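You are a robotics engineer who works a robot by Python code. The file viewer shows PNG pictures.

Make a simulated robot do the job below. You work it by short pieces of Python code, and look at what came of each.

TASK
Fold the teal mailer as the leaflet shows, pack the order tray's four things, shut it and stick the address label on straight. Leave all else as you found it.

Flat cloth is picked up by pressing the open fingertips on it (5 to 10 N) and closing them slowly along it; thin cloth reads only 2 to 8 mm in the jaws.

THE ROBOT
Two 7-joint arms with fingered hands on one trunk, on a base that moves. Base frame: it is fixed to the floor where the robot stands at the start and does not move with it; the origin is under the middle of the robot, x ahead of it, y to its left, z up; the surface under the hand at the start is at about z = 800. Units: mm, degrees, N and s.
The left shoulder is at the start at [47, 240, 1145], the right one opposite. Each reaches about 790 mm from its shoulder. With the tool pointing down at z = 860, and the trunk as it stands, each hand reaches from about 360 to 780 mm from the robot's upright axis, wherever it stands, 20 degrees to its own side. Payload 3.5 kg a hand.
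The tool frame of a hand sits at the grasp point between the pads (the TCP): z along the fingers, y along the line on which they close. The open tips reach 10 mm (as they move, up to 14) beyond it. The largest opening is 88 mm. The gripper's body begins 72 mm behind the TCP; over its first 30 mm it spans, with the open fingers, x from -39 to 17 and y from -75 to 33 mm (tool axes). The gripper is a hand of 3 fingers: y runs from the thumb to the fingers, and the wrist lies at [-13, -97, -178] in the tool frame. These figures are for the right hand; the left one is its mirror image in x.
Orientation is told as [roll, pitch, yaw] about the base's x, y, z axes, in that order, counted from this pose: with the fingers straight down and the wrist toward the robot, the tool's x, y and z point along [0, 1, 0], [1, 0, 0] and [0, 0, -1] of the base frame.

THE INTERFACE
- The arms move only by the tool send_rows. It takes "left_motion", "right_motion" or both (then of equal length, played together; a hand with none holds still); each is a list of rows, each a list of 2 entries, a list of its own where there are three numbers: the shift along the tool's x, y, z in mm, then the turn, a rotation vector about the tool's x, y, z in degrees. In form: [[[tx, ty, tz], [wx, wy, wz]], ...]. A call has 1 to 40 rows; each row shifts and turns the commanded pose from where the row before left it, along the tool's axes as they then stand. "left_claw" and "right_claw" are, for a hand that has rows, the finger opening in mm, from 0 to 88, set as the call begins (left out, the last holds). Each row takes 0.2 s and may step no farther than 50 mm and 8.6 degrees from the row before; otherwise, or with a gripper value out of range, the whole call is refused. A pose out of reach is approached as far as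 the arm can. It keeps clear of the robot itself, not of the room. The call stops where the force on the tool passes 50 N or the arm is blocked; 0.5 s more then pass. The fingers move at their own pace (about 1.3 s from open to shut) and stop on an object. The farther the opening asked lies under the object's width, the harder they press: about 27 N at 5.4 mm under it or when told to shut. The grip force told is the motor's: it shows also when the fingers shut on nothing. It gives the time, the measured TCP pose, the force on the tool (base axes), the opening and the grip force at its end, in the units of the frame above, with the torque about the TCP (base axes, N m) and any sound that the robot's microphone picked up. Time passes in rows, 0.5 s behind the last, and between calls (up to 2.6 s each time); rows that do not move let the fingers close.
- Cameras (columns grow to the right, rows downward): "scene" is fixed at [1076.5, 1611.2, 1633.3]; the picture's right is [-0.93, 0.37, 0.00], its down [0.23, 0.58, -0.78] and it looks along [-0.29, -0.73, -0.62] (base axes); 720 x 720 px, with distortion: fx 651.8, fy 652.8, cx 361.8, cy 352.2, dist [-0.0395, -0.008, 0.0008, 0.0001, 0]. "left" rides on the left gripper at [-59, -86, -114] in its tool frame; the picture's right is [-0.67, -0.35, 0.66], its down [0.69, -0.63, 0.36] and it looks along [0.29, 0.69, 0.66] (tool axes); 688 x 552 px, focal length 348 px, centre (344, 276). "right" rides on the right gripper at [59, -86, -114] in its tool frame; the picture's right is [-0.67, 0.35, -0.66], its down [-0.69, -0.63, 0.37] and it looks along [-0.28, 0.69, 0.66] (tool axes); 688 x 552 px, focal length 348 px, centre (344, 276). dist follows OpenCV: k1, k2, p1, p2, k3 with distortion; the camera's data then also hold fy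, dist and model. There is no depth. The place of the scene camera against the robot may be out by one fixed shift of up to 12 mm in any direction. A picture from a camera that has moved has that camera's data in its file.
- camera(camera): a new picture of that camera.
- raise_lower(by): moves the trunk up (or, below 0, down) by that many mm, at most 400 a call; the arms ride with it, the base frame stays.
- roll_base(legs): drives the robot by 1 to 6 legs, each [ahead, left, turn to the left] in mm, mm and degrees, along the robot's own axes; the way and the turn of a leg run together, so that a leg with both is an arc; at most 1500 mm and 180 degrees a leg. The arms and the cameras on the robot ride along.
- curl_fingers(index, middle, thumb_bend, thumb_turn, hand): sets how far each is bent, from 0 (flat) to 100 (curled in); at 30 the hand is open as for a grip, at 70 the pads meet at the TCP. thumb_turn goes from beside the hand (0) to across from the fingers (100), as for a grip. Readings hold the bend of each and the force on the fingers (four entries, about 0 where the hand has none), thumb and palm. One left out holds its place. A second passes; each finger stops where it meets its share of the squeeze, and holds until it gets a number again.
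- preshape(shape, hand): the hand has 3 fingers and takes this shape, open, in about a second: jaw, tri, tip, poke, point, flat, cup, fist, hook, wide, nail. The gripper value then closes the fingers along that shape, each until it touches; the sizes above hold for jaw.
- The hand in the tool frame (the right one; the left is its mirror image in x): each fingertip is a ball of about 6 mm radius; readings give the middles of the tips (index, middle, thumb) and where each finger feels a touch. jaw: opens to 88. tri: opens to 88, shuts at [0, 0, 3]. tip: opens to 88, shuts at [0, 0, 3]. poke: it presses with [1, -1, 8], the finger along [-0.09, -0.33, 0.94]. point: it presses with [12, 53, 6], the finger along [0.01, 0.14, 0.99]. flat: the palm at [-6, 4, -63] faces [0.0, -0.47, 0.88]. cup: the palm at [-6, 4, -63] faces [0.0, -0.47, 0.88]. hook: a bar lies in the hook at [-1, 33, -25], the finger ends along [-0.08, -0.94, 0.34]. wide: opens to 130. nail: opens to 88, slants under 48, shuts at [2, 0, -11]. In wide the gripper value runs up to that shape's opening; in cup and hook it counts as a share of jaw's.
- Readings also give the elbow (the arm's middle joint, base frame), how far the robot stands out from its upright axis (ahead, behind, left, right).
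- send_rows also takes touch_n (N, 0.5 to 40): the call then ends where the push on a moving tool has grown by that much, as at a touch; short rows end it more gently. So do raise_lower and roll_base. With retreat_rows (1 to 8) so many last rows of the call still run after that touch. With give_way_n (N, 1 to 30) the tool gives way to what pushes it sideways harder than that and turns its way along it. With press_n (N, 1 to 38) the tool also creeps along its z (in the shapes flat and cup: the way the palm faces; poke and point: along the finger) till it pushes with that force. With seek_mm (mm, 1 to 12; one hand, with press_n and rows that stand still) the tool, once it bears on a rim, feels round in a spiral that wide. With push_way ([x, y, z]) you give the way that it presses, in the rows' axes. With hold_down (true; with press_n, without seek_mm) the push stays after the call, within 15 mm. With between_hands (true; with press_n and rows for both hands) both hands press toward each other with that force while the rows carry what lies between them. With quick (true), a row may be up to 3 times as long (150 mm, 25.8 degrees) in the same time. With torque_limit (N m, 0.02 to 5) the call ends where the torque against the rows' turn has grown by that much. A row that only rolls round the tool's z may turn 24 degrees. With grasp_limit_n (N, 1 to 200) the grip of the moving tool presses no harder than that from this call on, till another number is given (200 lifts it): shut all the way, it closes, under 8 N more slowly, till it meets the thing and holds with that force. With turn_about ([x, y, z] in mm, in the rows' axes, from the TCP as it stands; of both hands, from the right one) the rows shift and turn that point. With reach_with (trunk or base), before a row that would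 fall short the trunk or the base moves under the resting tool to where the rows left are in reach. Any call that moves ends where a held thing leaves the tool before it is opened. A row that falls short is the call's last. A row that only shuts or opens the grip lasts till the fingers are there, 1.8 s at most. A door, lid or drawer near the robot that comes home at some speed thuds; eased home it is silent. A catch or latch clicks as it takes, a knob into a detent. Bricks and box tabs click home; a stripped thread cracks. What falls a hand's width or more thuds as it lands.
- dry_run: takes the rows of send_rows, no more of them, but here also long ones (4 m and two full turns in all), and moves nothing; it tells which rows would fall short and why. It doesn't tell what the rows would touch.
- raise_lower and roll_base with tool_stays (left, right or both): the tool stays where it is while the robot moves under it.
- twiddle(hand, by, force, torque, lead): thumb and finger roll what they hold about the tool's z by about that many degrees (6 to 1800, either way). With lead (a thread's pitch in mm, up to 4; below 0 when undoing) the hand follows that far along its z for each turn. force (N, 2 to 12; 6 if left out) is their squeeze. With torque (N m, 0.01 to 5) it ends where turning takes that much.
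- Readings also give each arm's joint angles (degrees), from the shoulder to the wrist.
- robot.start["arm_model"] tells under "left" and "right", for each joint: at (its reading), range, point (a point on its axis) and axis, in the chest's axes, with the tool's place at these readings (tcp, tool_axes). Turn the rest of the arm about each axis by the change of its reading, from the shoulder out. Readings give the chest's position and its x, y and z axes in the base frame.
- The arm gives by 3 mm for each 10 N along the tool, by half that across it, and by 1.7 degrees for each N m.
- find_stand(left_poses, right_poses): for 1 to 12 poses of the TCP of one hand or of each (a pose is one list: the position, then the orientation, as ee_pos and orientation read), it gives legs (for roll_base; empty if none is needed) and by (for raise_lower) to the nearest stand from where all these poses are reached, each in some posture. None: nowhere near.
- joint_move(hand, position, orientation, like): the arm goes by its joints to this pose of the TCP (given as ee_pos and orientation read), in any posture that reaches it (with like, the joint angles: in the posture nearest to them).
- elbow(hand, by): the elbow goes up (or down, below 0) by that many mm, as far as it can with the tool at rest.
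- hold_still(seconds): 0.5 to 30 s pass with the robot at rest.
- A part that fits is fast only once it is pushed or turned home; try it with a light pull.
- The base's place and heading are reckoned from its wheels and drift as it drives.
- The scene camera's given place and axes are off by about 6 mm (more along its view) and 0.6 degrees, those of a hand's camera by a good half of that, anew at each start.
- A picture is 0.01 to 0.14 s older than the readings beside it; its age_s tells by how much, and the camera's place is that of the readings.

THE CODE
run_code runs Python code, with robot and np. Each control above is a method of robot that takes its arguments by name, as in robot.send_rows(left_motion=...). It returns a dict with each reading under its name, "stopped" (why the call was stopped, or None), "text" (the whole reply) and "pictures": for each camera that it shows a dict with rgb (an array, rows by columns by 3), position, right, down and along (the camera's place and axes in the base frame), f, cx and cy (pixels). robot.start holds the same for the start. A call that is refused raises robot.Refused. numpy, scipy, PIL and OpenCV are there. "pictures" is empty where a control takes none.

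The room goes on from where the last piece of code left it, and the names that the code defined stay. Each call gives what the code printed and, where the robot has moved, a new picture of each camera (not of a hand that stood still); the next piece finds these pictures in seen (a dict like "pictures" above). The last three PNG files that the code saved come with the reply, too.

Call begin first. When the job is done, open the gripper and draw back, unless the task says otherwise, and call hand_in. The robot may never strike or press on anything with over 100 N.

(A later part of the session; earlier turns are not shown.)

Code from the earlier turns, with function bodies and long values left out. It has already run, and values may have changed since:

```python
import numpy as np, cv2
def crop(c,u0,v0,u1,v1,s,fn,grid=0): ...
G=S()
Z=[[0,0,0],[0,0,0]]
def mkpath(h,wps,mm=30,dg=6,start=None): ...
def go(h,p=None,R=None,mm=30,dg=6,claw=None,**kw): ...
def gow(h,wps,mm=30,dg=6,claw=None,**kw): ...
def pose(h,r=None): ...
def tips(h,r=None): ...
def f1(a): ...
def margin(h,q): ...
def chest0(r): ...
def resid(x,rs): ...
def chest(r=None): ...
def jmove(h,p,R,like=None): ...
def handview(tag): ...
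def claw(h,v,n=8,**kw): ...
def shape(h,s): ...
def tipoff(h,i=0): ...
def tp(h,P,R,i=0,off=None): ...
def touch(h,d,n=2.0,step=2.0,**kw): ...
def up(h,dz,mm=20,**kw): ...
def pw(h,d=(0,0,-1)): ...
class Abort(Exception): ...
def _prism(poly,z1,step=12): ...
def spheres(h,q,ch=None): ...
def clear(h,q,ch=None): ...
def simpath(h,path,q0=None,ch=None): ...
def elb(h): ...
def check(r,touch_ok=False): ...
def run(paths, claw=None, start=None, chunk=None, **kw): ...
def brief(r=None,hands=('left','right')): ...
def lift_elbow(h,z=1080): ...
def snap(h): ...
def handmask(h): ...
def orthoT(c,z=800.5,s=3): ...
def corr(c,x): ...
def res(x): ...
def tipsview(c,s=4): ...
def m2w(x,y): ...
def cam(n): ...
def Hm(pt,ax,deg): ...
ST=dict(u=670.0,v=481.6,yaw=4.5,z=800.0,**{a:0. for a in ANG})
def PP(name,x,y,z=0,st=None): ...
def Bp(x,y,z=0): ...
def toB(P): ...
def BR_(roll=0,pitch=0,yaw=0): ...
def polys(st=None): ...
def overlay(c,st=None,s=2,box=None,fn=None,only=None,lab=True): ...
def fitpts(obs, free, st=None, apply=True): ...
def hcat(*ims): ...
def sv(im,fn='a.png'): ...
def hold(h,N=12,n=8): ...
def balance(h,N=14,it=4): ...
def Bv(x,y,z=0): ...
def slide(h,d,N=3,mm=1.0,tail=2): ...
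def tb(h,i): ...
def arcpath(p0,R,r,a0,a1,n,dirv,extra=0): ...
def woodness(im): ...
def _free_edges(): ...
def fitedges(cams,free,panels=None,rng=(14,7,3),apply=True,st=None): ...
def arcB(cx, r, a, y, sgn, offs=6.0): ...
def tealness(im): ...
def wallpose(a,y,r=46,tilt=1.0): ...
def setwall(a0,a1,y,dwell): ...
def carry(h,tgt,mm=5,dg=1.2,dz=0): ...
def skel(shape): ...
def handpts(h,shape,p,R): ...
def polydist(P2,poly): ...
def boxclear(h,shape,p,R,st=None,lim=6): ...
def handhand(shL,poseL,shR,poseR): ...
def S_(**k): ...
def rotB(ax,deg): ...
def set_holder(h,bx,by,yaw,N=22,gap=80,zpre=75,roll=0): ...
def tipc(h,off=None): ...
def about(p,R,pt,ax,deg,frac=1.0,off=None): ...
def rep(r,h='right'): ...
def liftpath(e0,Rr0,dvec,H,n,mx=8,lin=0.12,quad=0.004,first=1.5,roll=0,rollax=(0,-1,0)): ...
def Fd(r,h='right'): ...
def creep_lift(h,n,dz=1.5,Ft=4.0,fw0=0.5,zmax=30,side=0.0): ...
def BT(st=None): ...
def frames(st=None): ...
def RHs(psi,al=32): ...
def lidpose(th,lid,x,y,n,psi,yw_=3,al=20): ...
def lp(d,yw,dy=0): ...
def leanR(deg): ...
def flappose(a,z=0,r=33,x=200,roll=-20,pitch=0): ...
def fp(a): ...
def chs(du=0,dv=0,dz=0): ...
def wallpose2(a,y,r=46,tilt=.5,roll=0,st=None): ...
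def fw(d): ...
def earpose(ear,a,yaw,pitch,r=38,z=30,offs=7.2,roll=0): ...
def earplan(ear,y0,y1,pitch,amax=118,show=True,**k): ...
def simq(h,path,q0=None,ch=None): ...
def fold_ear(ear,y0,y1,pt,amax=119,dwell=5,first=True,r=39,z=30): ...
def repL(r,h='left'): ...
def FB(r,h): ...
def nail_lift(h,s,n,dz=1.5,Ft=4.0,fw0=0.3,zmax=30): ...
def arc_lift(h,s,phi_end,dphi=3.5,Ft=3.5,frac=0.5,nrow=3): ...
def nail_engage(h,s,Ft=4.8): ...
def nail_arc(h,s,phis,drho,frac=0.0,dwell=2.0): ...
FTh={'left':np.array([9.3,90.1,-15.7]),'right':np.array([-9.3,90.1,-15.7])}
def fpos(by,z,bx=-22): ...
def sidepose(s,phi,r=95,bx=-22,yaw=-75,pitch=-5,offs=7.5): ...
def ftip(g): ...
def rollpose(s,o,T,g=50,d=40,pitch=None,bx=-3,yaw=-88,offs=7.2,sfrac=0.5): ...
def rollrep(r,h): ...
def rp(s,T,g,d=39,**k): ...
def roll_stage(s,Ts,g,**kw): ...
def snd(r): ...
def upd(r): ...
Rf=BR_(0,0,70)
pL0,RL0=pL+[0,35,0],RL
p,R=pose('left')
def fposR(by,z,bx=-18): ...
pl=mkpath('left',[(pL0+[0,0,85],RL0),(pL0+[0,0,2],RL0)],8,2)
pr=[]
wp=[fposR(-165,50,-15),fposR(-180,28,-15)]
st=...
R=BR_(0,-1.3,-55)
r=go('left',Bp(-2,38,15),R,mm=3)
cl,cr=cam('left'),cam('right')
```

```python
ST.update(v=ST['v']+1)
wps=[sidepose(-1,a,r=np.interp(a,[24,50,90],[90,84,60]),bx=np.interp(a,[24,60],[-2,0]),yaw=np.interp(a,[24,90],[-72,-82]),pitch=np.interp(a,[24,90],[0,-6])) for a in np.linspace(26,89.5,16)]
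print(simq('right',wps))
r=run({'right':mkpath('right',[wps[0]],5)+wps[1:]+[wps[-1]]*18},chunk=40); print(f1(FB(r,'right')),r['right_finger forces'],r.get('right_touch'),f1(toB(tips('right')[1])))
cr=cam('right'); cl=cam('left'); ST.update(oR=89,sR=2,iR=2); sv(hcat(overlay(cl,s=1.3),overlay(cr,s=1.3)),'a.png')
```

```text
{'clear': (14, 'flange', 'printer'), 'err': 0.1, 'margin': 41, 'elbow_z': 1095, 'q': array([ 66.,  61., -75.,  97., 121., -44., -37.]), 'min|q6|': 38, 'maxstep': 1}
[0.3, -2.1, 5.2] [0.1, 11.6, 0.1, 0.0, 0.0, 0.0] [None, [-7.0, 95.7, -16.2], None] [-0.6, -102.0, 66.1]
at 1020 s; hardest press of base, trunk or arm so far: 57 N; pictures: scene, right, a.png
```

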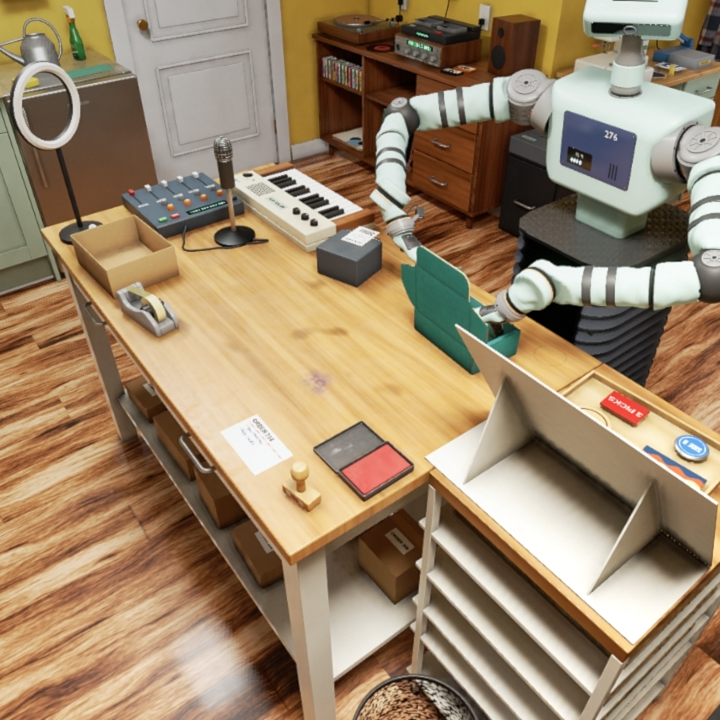

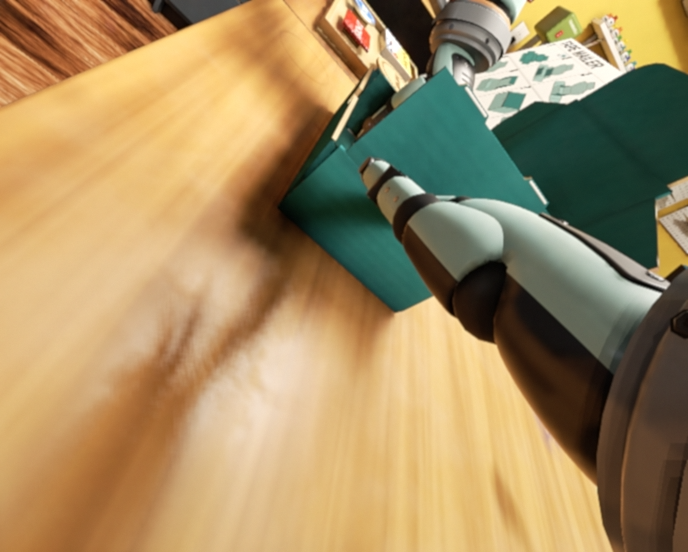

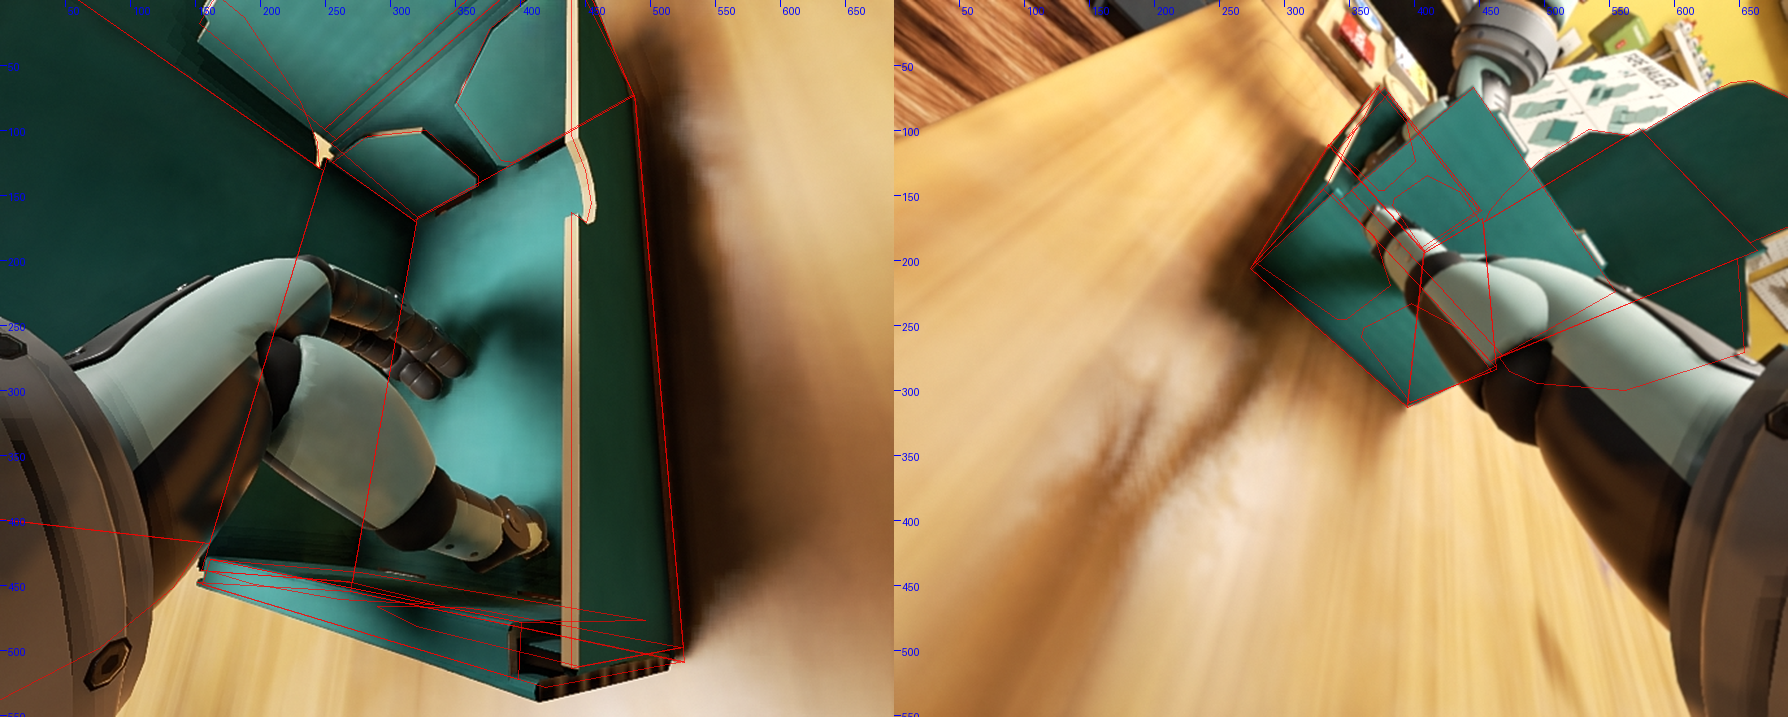

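```python
r=upd(robot.hold_still(seconds=3))
p,R=pose('right'); gow('right',[(p+Bv(0,-22,8),R),(p+Bv(0,-55,50),R)],mm=10)
shape('right','jaw'); claw('right',50,6,grasp_limit_n=200); print(G.last['right_fingertips'])
go('right',*rollpose(-1,56,0,bx=0)[0],mm=12); print(elb('right'))
for seq in ([(62,0),(68,0),(74,2),(80,5),(85,8),(90,10)],[(90,T) for T in range(18,55,7)],[(90,T) for T in range(60,92,6)]):
    pa=[rollpose(-1,o,T,bx=0,sfrac=0.8)[0] for o,T in seq]; r=run({'right':pa+[pa[-1]]*3},chunk=40); rollrep(r,'right')
cr=cam('right'); cl=cam('left'); ST.update(oR=90,sR=75,iR=15); sv(hcat(overlay(cl,s=1.3),overlay(cr,s=1.3)),'a.png')
```

```text
[[4.9, 30.3, 4.2], [-9.0, 31.2, 3.9], [0.5, -31.4, 2.8]]
[ 385.   33. 1064.]
F [-0.2, -0.4, 0.0] [0.1, 0.5, 0.0] tips [[-5.2, -94.4, 106.6], [9.4, -93.8, 106.5], [-1.7, -153.1, 86.8]] []
F [-0.1, -2.2, 1.3] [2.1, 0.1, 0.0] tips [[-5.4, -61.8, 92.7], [8.8, -61.9, 91.4], [-1.9, -122.3, 75.6]] []
F [0.3, -0.3, 1.6] [0.1, 1.6, 0.1] tips [[-5.4, -46.2, 69.0], [9.6, -46.7, 68.6], [-1.8, -107.8, 56.7]] []
at 1037 s; hardest press of base, trunk or arm so far: 57 N; pictures: scene, right, a.png
```

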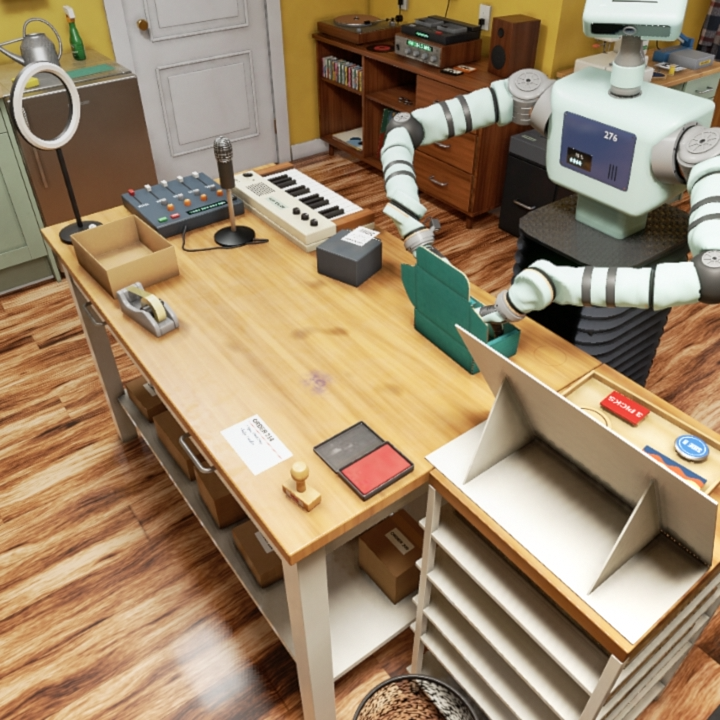

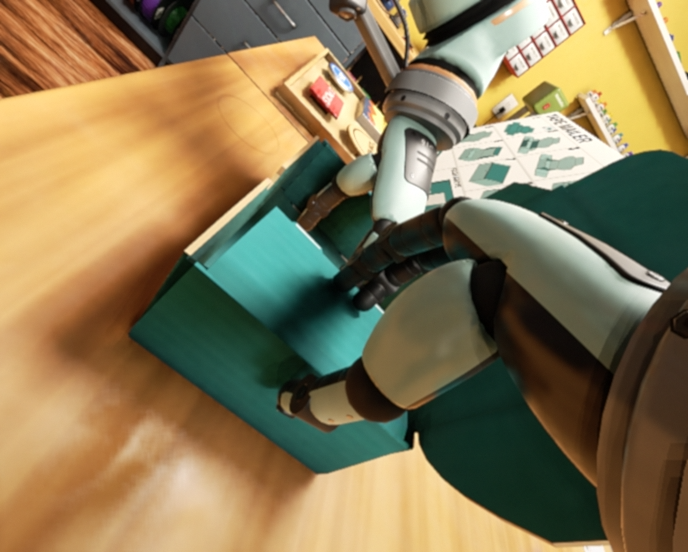

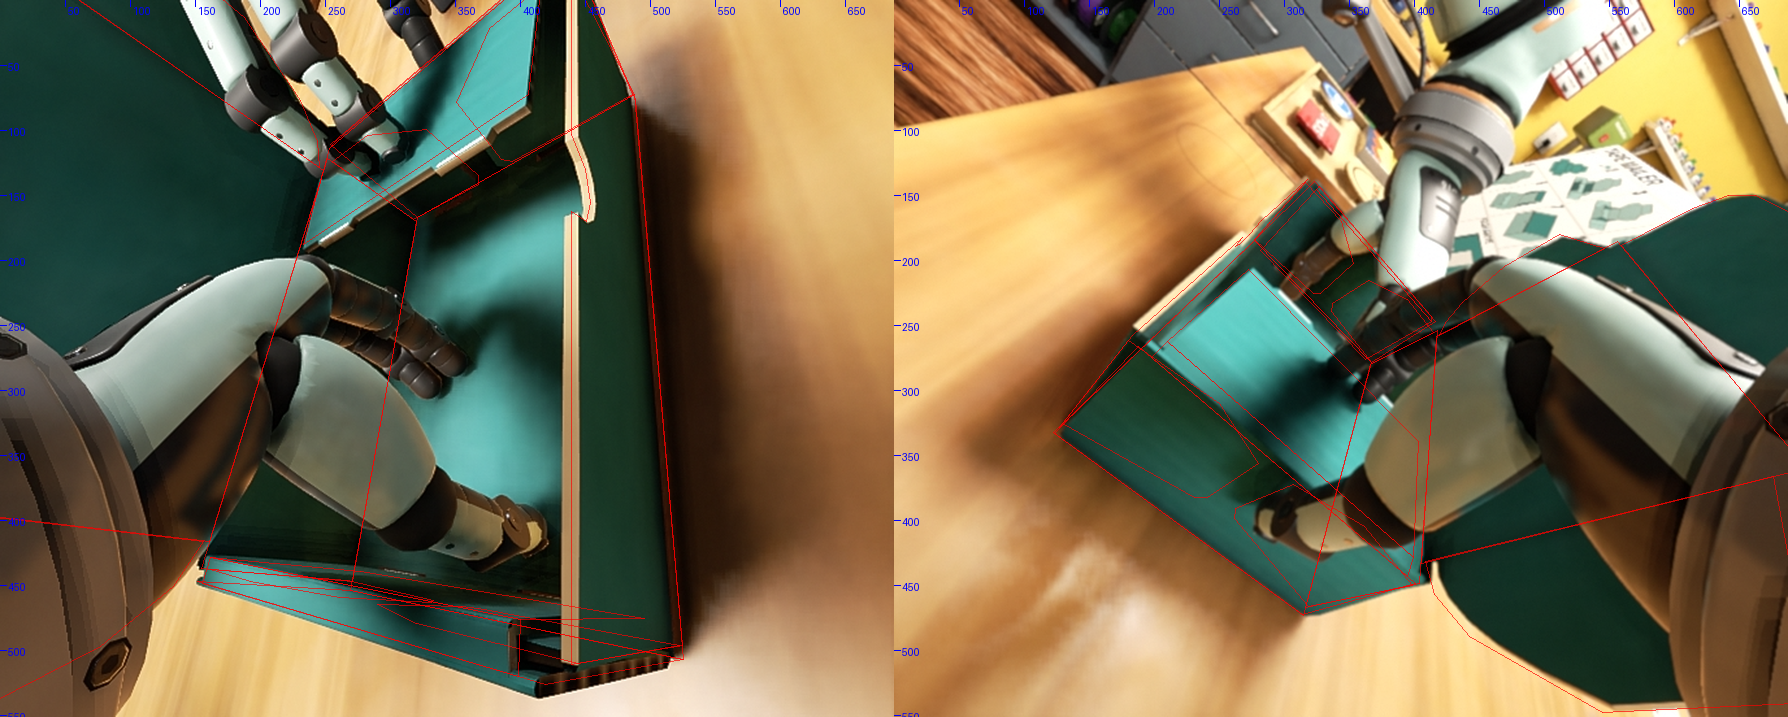

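```python
def rp(s,T,g,d=39,**k): return rollpose(s,90,T,g,d=d,sfrac=min(0.9,90/T),bx=0,**k)[0]
G.gap=50
roll_stage(-1,[92,98,104,110,116],50)
roll_stage(-1,[120,125,130],42,grasp_limit_n=15)
roll_stage(-1,[135,140],35)
roll_stage(-1,[145,150],29)
cr=cam('right'); cl=cam('left'); ST.update(oR=90,sR=90,iR=60); sv(hcat(overlay(cl,s=1.3),overlay(cr,s=1.3)),'a.png')
```

```text
116 50 F [-0.7, 0.8, 2.6] [0.0, 2.3, 0.1] tips [[-3.5, -47.5, 47.1], [11.5, -48.0, 46.7], [0.3, -110.2, 43.1]] []
130 42 F [0.9, 1.4, 1.5] [0.2, 2.0, 0.0] tips [[-5.5, -51.8, 41.3], [8.0, -52.2, 40.8], [-3.5, -107.0, 41.1]] []
140 35 F [-0.6, -0.4, 2.0] [1.0, 1.0, 2.2] tips [[-4.7, -59.2, 33.9], [8.9, -58.0, 32.6], [-1.2, -101.3, 35.2]] []
150 29 F [-0.4, -3.6, 4.6] [0.9, 0.4, 1.5] tips [[-5.5, -63.4, 28.6], [8.9, -62.1, 28.7], [-1.0, -102.7, 30.7]] []
at 1043 s; hardest press of base, trunk or arm so far: 57 N; pictures: scene, right, a.png
```

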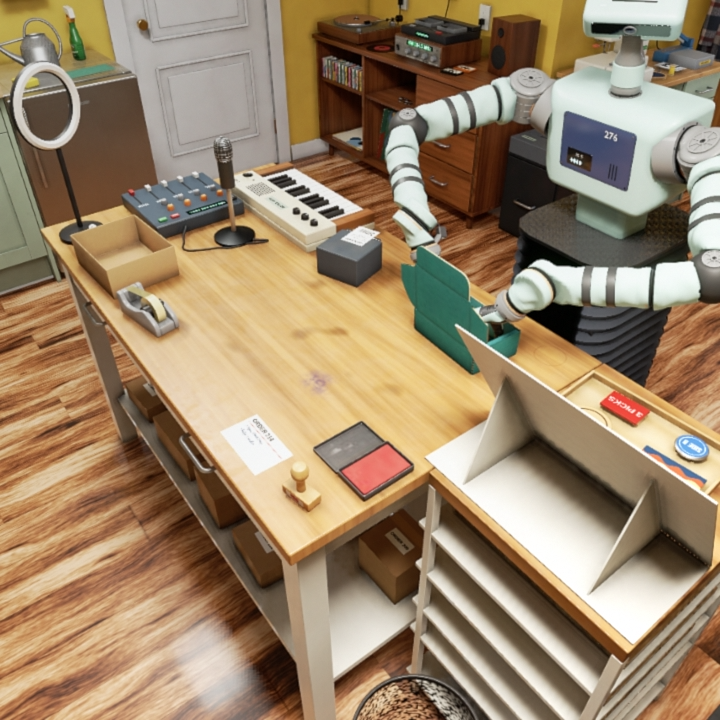

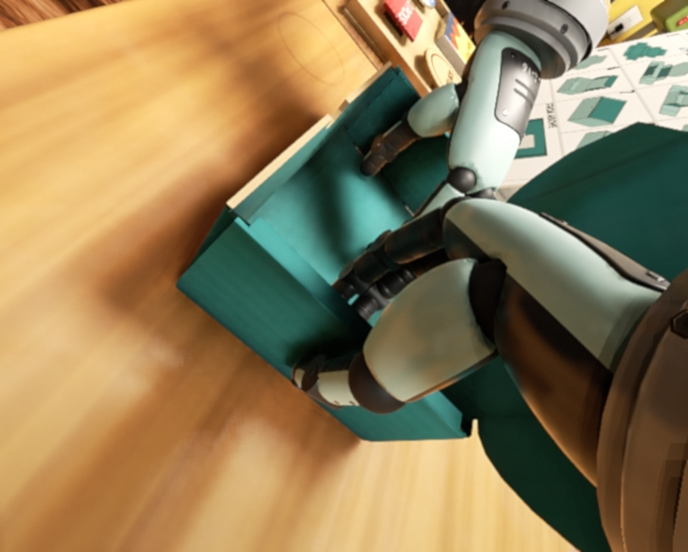

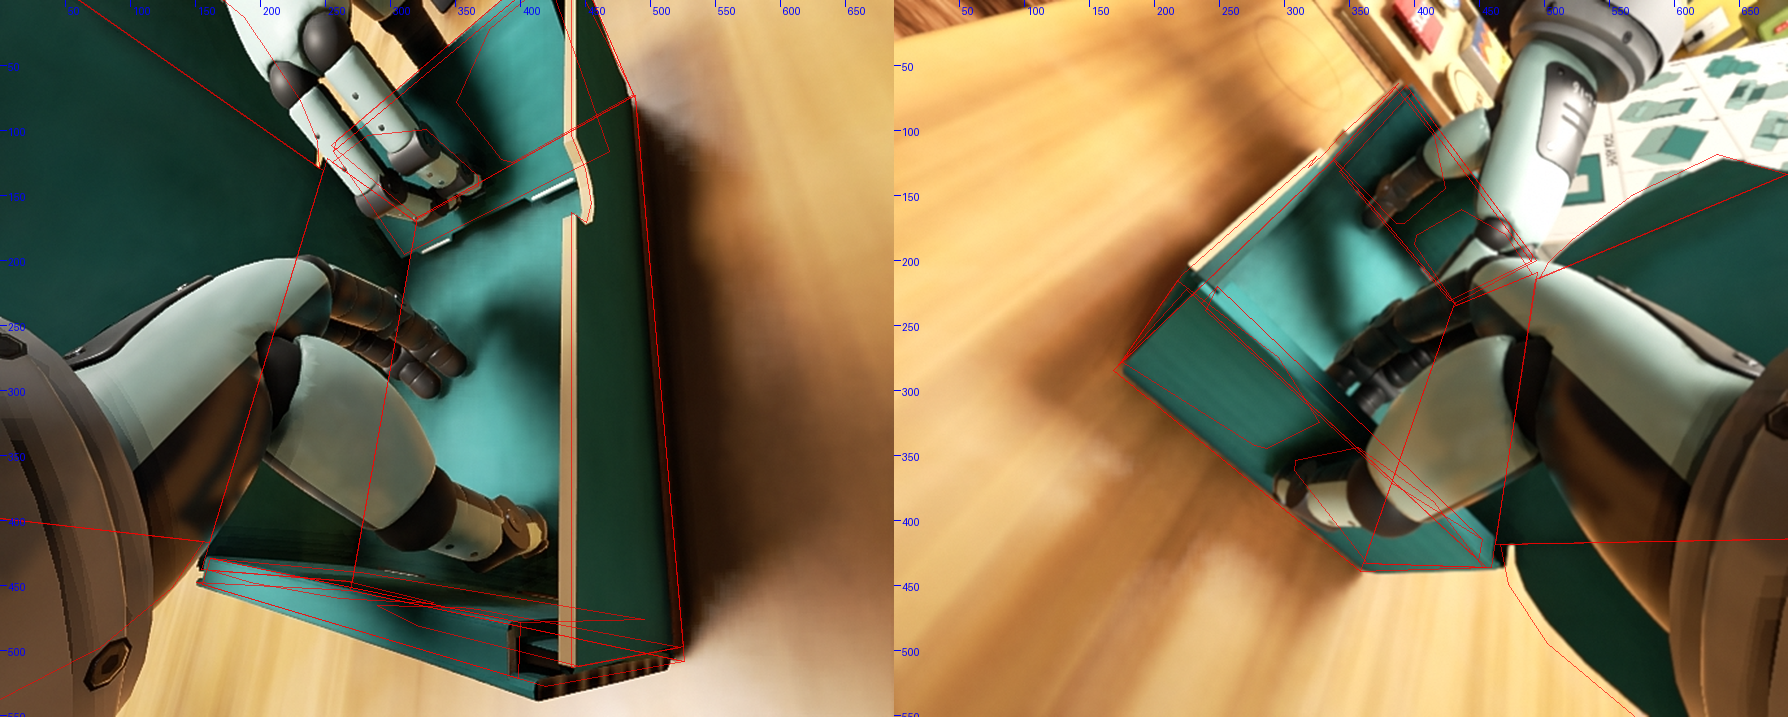

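```python
r=roll_stage(-1,[155,160],22); print(f1(toB(pose('right')[0])))
pa=mkpath('right',[(Bp(0,-89,28.5),BR_(0,0,88))],3,2)
r=run({'right':pa+[pa[-1]]*2},claw={'right':0},chunk=40,grasp_limit_n=200); rollrep(r,'right'); print(r['right_finger_gap'])
T=tips('right')
if toB(T[0])[1]<-77:
    p,R=pose('right'); tb_=T[2]; Q=rotB((-1,0,0),9); pa=mkpath('right',[(tb_+Q@(p-tb_)+[0,0,-2.5],Q@R)],2,2.5)
    r=run({'right':pa+[pa[-1]]*5},chunk=40); rollrep(r,'right')
cl=cam('left'); crop(cl,200,0,480,220,4,'b.png')
```

```text
160 22 F [0.2, -4.0, 5.3] [1.1, 0.5, 3.4] tips [[-5.6, -68.1, 22.9], [9.3, -67.5, 24.7], [-0.7, -100.0, 26.5]] []
[-0.4, -83.4, 27.3]
F [-0.9, -6.3, 0.2] [10.4, 5.5, 21.1] tips [[-4.5, -83.2, 25.2], [9.2, -82.4, 26.1], [-0.8, -99.3, 24.5]] []
11.5
F [0.7, -3.9, 6.1] [10.3, 7.1, 21.7] tips [[-4.6, -82.1, 24.0], [10.5, -83.5, 25.1], [-0.5, -98.8, 26.5]] []
at 1048 s; hardest press of base, trunk or arm so far: 57 N; pictures: scene, right, b.png
```

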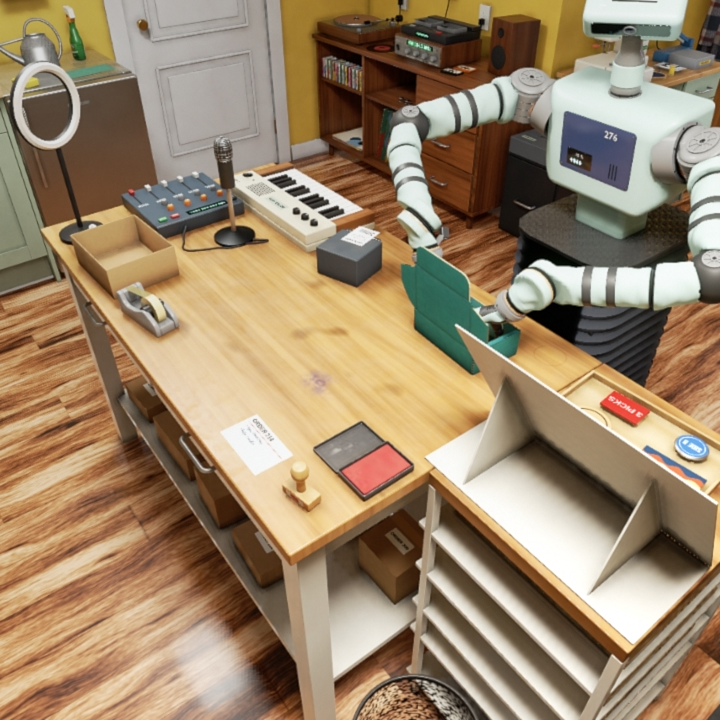

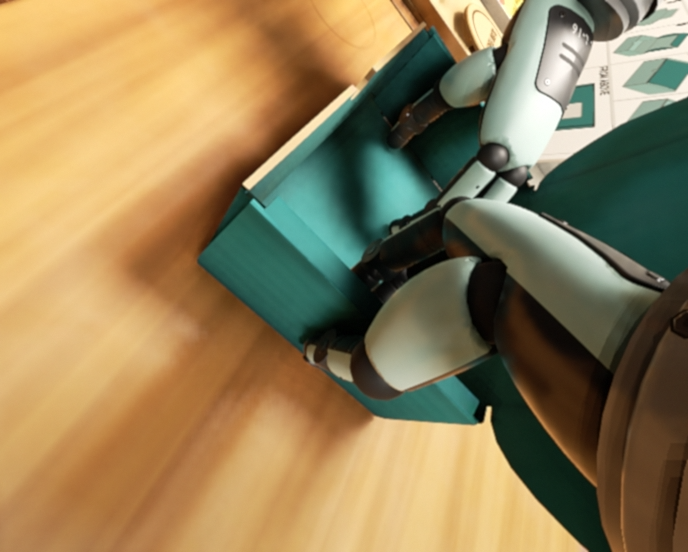

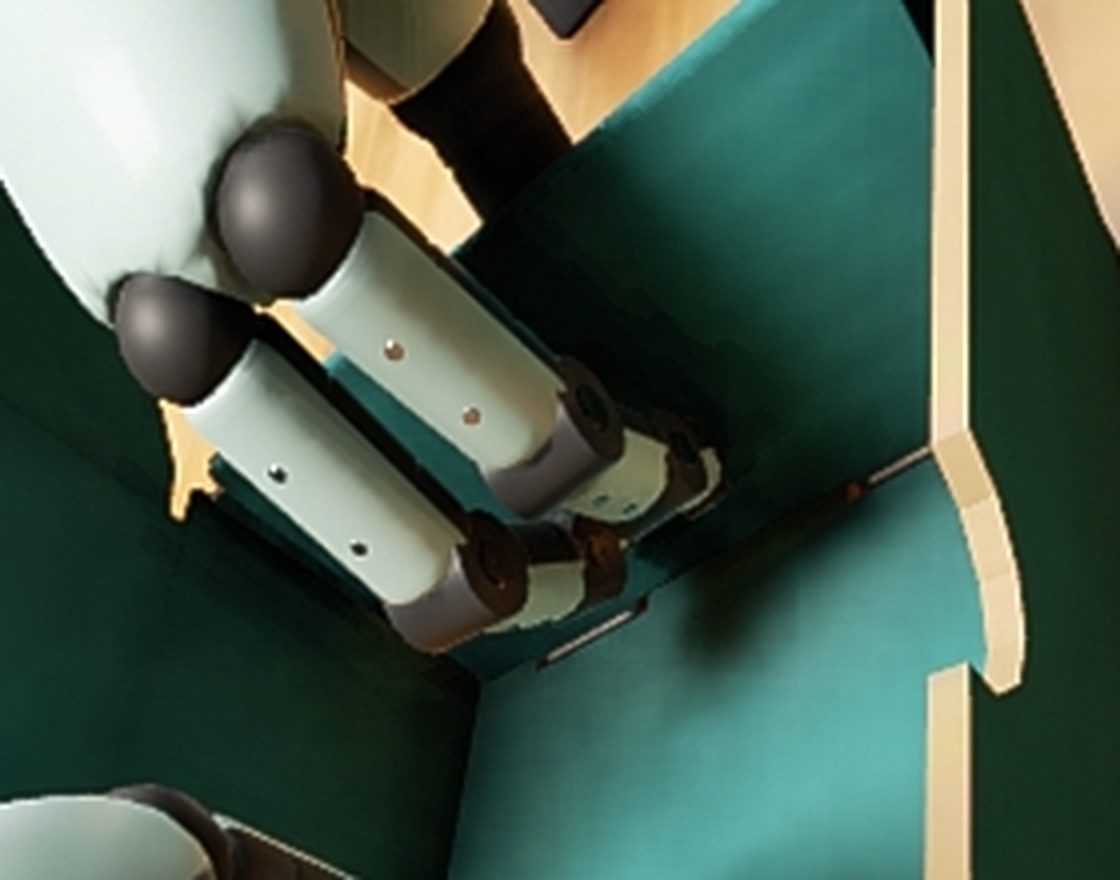

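```python
r=claw('right',26,8); rollrep(r,'right')
p,R=pose('right'); go('right',p+[0,0,60],BR_(0,0,88),mm=12)
claw('right',0,8,grasp_limit_n=200); print(G.last['right_fingertips'])
cl=cam('left'); crop(cl,200,0,480,220,4,'b.png')
go('right',Bp(0,-89.5,74),BR_(0,0,88),mm=8)
r=touch('right',[0,0,-12],n=2,step=1); print(f1([toB(t) for t in tips('right')]))
r=upd(robot.send_rows(right_motion=[Z]*10,press_n=10,push_way=pw('right'))); rollrep(r,'right')
r=upd(robot.send_rows(right_motion=[Z]*25,press_n=16,push_way=pw('right'))); rollrep(r,'right')
cl=cam('left'); crop(cl,200,0,480,220,4,'a.png')
```

```text
F [-0.3, -0.1, -0.1] [0.0, 0.1, 0.0] tips [[-3.2, -72.8, 19.7], [11.1, -72.4, 19.5], [0.2, -111.0, 27.0]] []
[[4.7, -1.9, 2.1], [-9.5, 0.7, 2.2], [-1.4, 0.8, 0.3]]
  >> heard click, click
[[-3.5, -89.6, 66.4], [10.7, -87.5, 66.3], [2.7, -87.1, 68.2]]
F [1.1, 0.6, 9.3] [0.0, 0.0, 0.1] tips [[-4.8, -90.9, 66.3], [10.3, -87.3, 65.9], [2.2, -86.9, 67.8]] []
F [1.0, 0.6, 15.6] [0.1, 0.0, 0.0] tips [[-3.2, -88.4, 67.5], [11.0, -85.6, 67.0], [3.1, -84.9, 68.4]] []
at 1066 s; hardest press of base, trunk or arm so far: 57 N; pictures: scene, right, b.png, a.png
```

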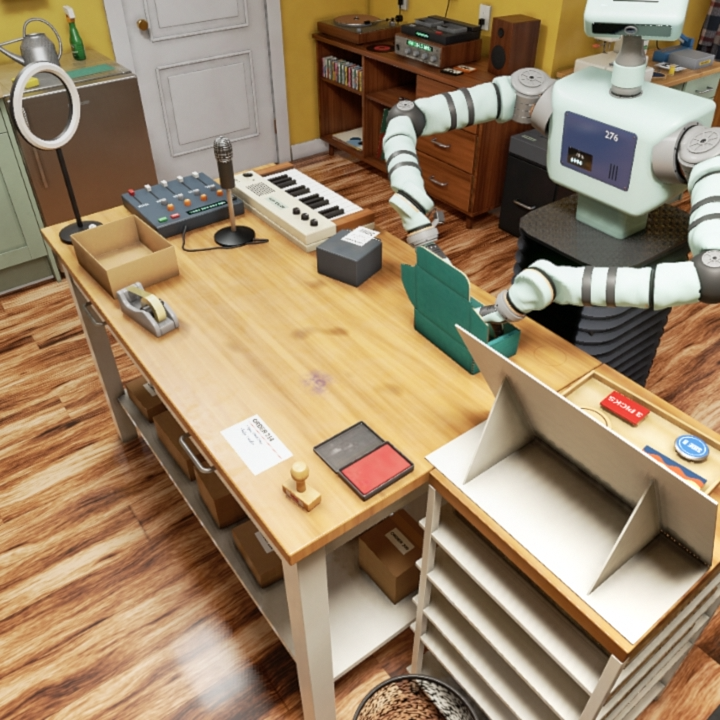

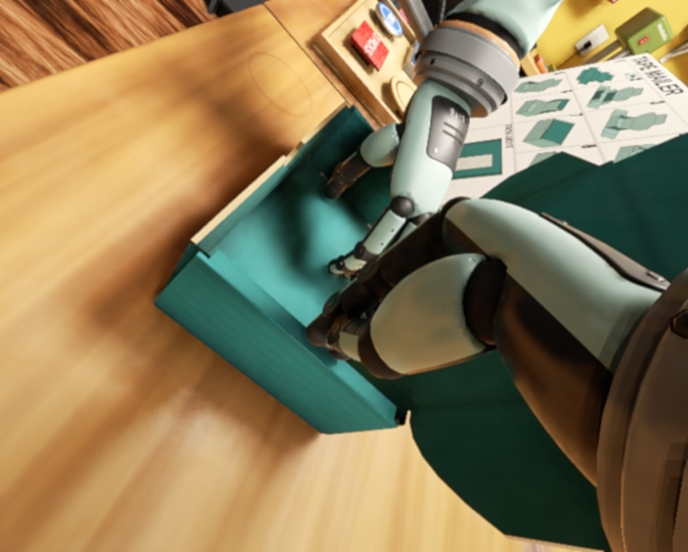

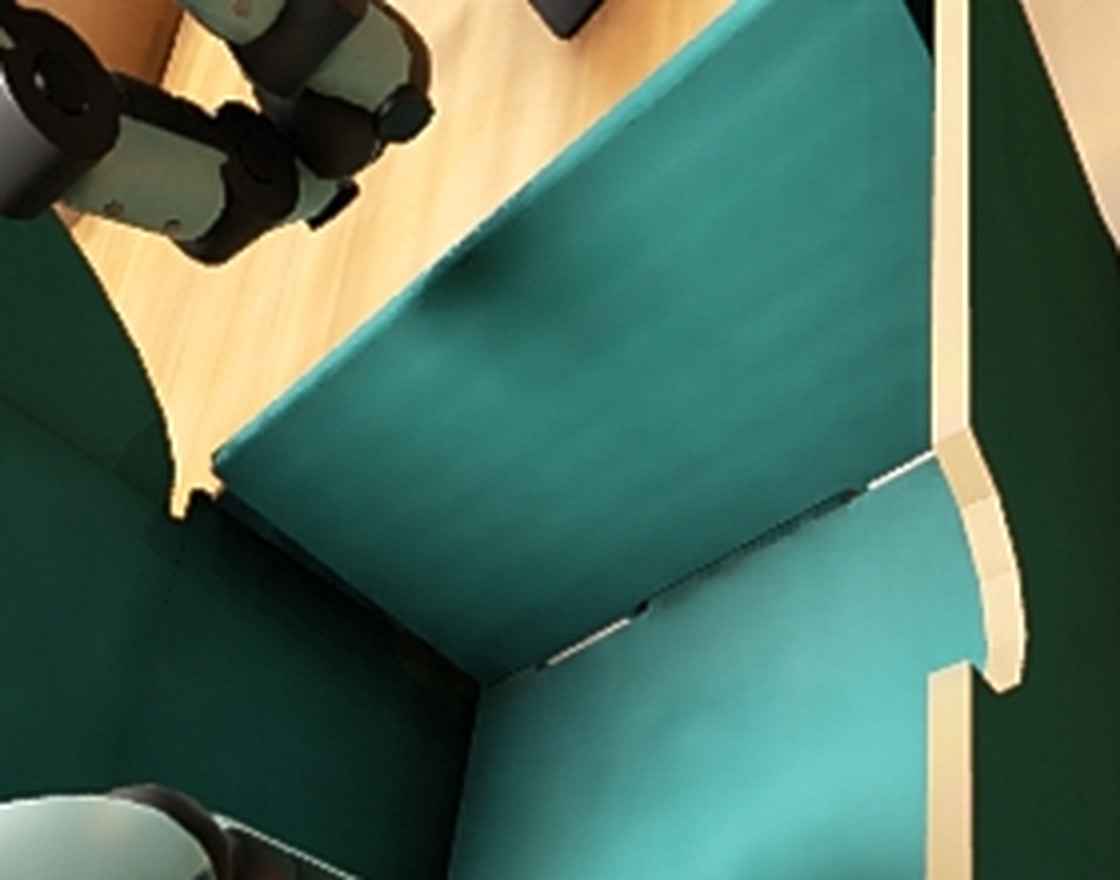

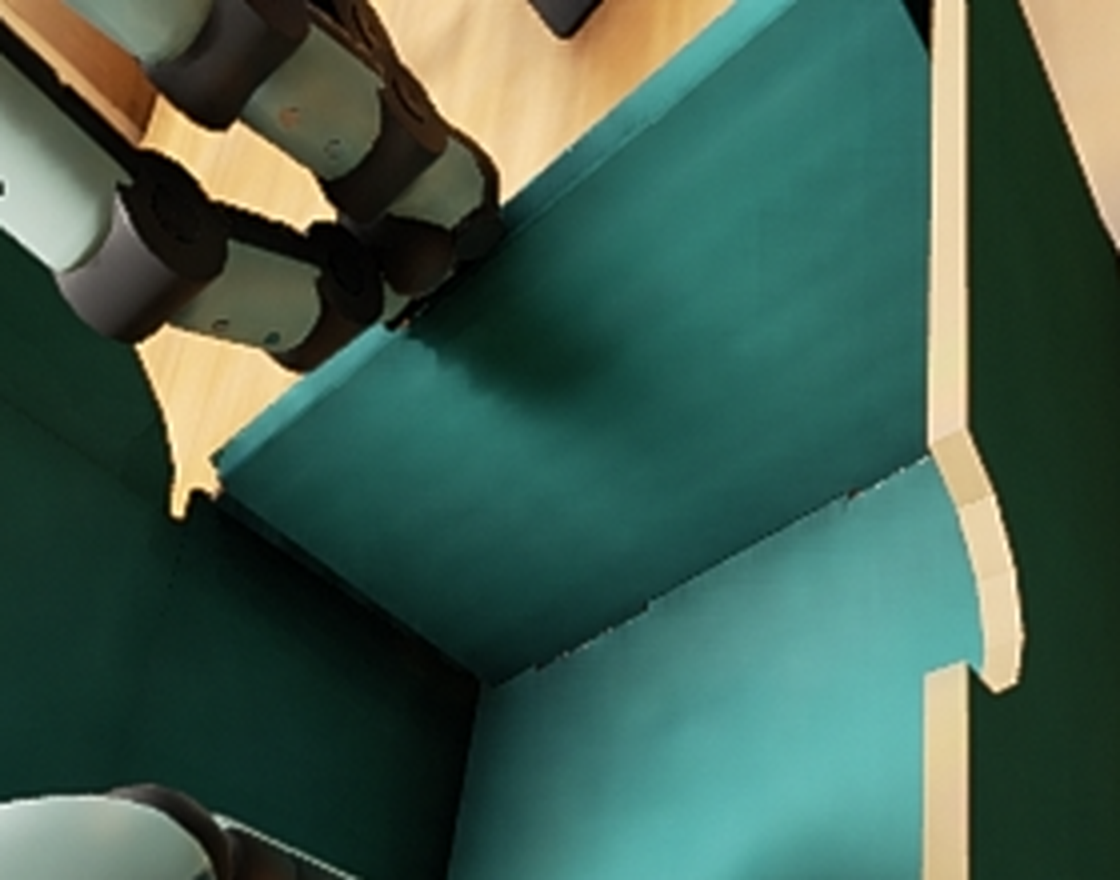

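```python
up('right',12,mm=4); cl=cam('left'); crop(cl,290,80,470,190,5,'a.png')
r=upd(robot.hold_still(seconds=10)); cl=cam('left'); crop(cl,290,80,470,190,5,'b.png'); crop(cl,240,400,480,552,5,'c.png')
```

```text
at 1077 s; hardest press of base, trunk or arm so far: 57 N; pictures: scene, right, a.png, b.png, c.png
```

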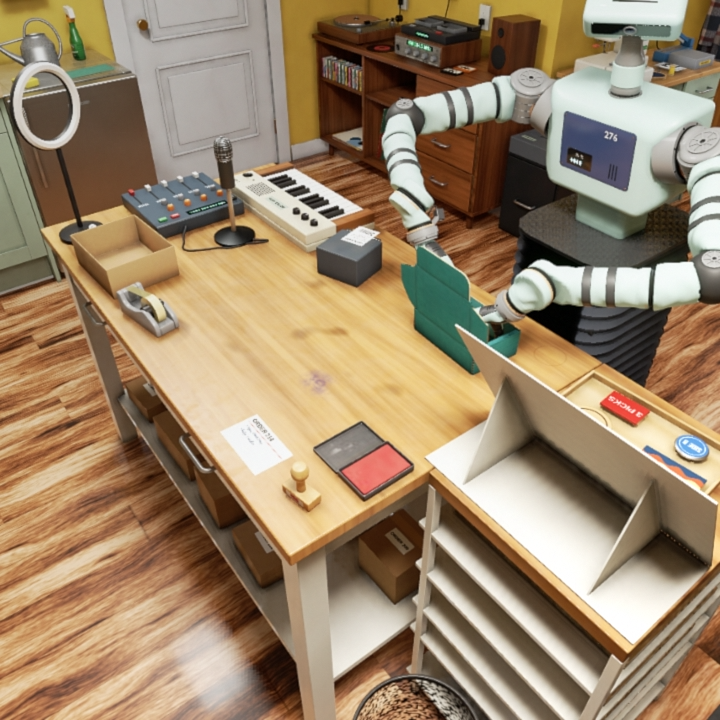

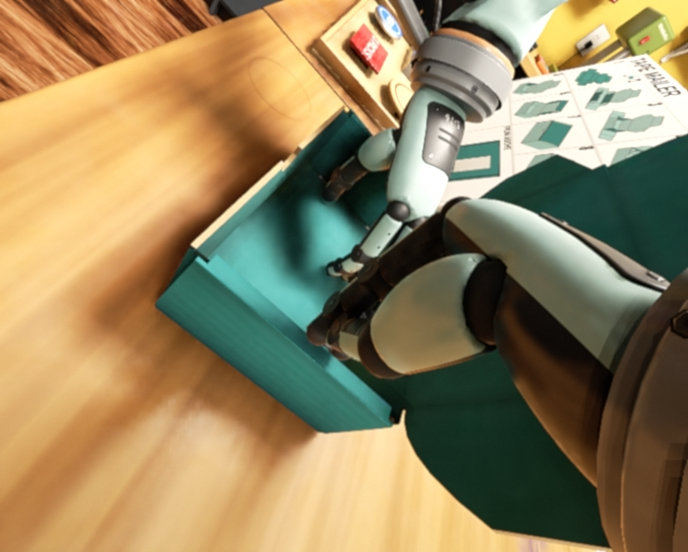

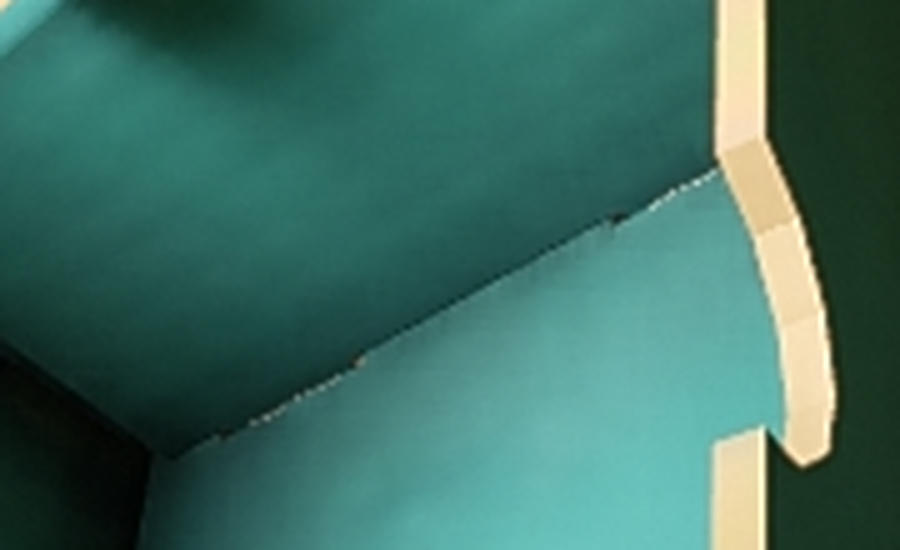

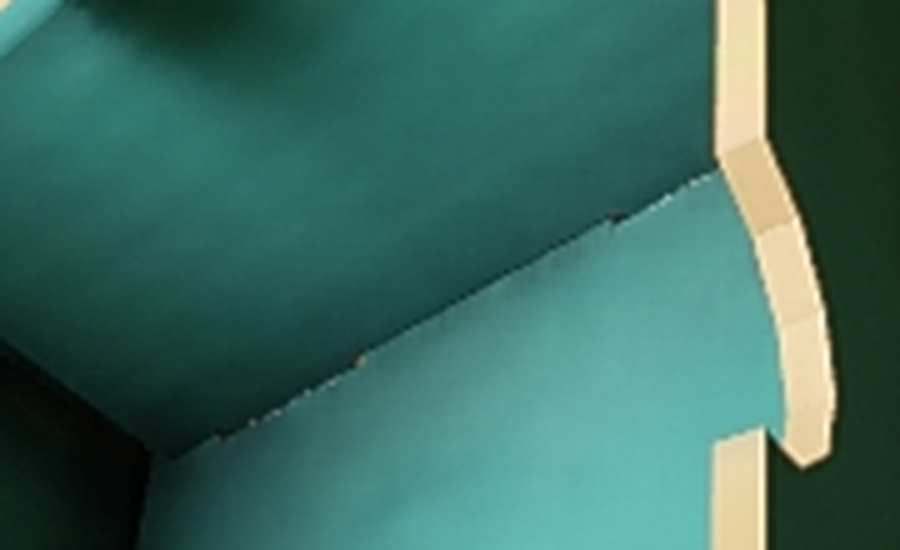

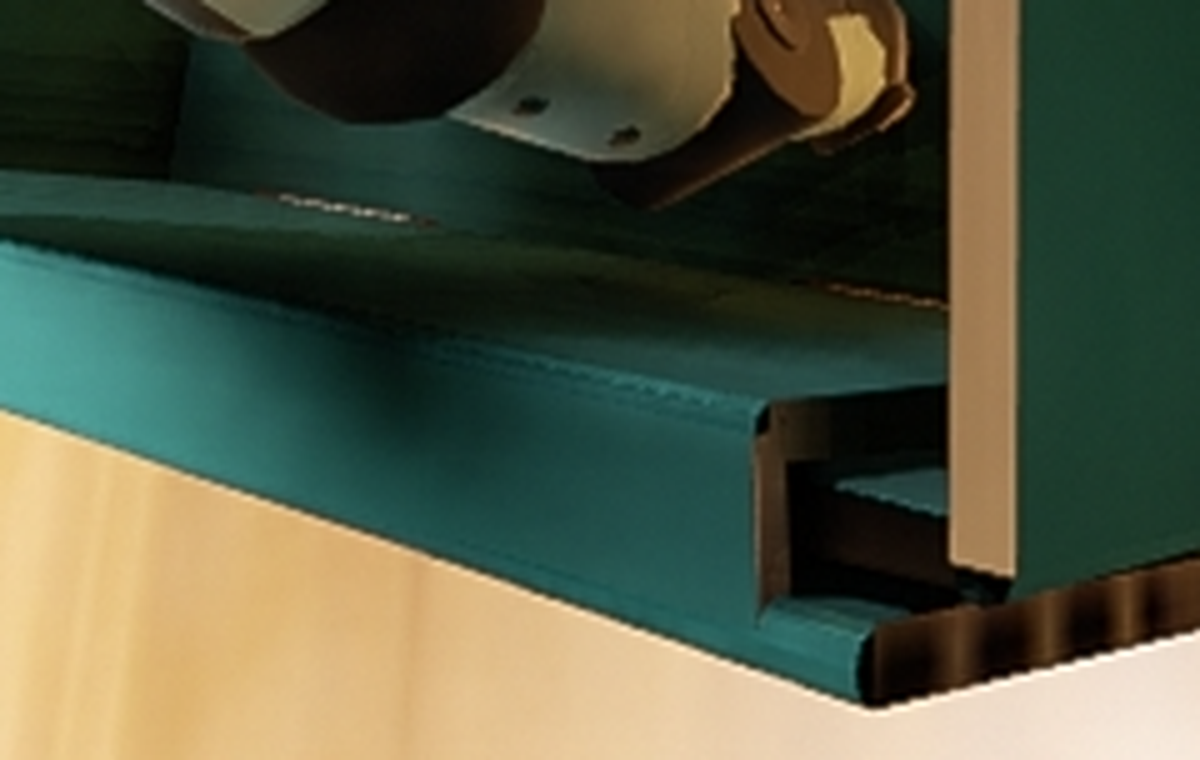

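```python
ST.update(sR=90,iR=90,eFR=90,eBR=90,eFL=90,eBL=90,F=88,B=87)
p,R=pose('left'); up('left',10,mm=4); go('left',Bp(-5,80,100),BR_(0,0,-80),mm=15); claw('left',0,8)
gow('right',[(Bp(-5,-60,95),BR_(0,0,60)),(Bp(-2,-38,45),BR_(0,0,55))],mm=15)
cr=cam('right'); crop(cr,200,60,450,220,4,'b.png')
go('left',Bp(0,88,74),BR_(0,0,-88),mm=8)
r=touch('left',[0,0,-12],n=2,step=1); print(f1([toB(t) for t in tips('left')]))
r=upd(robot.send_rows(left_motion=[Z]*30,press_n=16,push_way=pw('left'))); rollrep(r,'left')
up('left',14,mm=4); cr=cam('right'); crop(cr,200,60,450,220,4,'a.png')
```

```text
[[-2.8, 89.4, 61.3], [11.2, 86.9, 60.9], [3.5, 83.5, 64.8]]
F [-0.9, 0.1, 10.5] [0.0, 0.0, 0.0] tips [[-3.8, 90.0, 10.1], [10.6, 85.3, 11.0], [3.8, 81.9, 13.3]] []
at 1099 s; hardest press of base, trunk or arm so far: 57 N; pictures: scene, right, left, b.png, a.png
```

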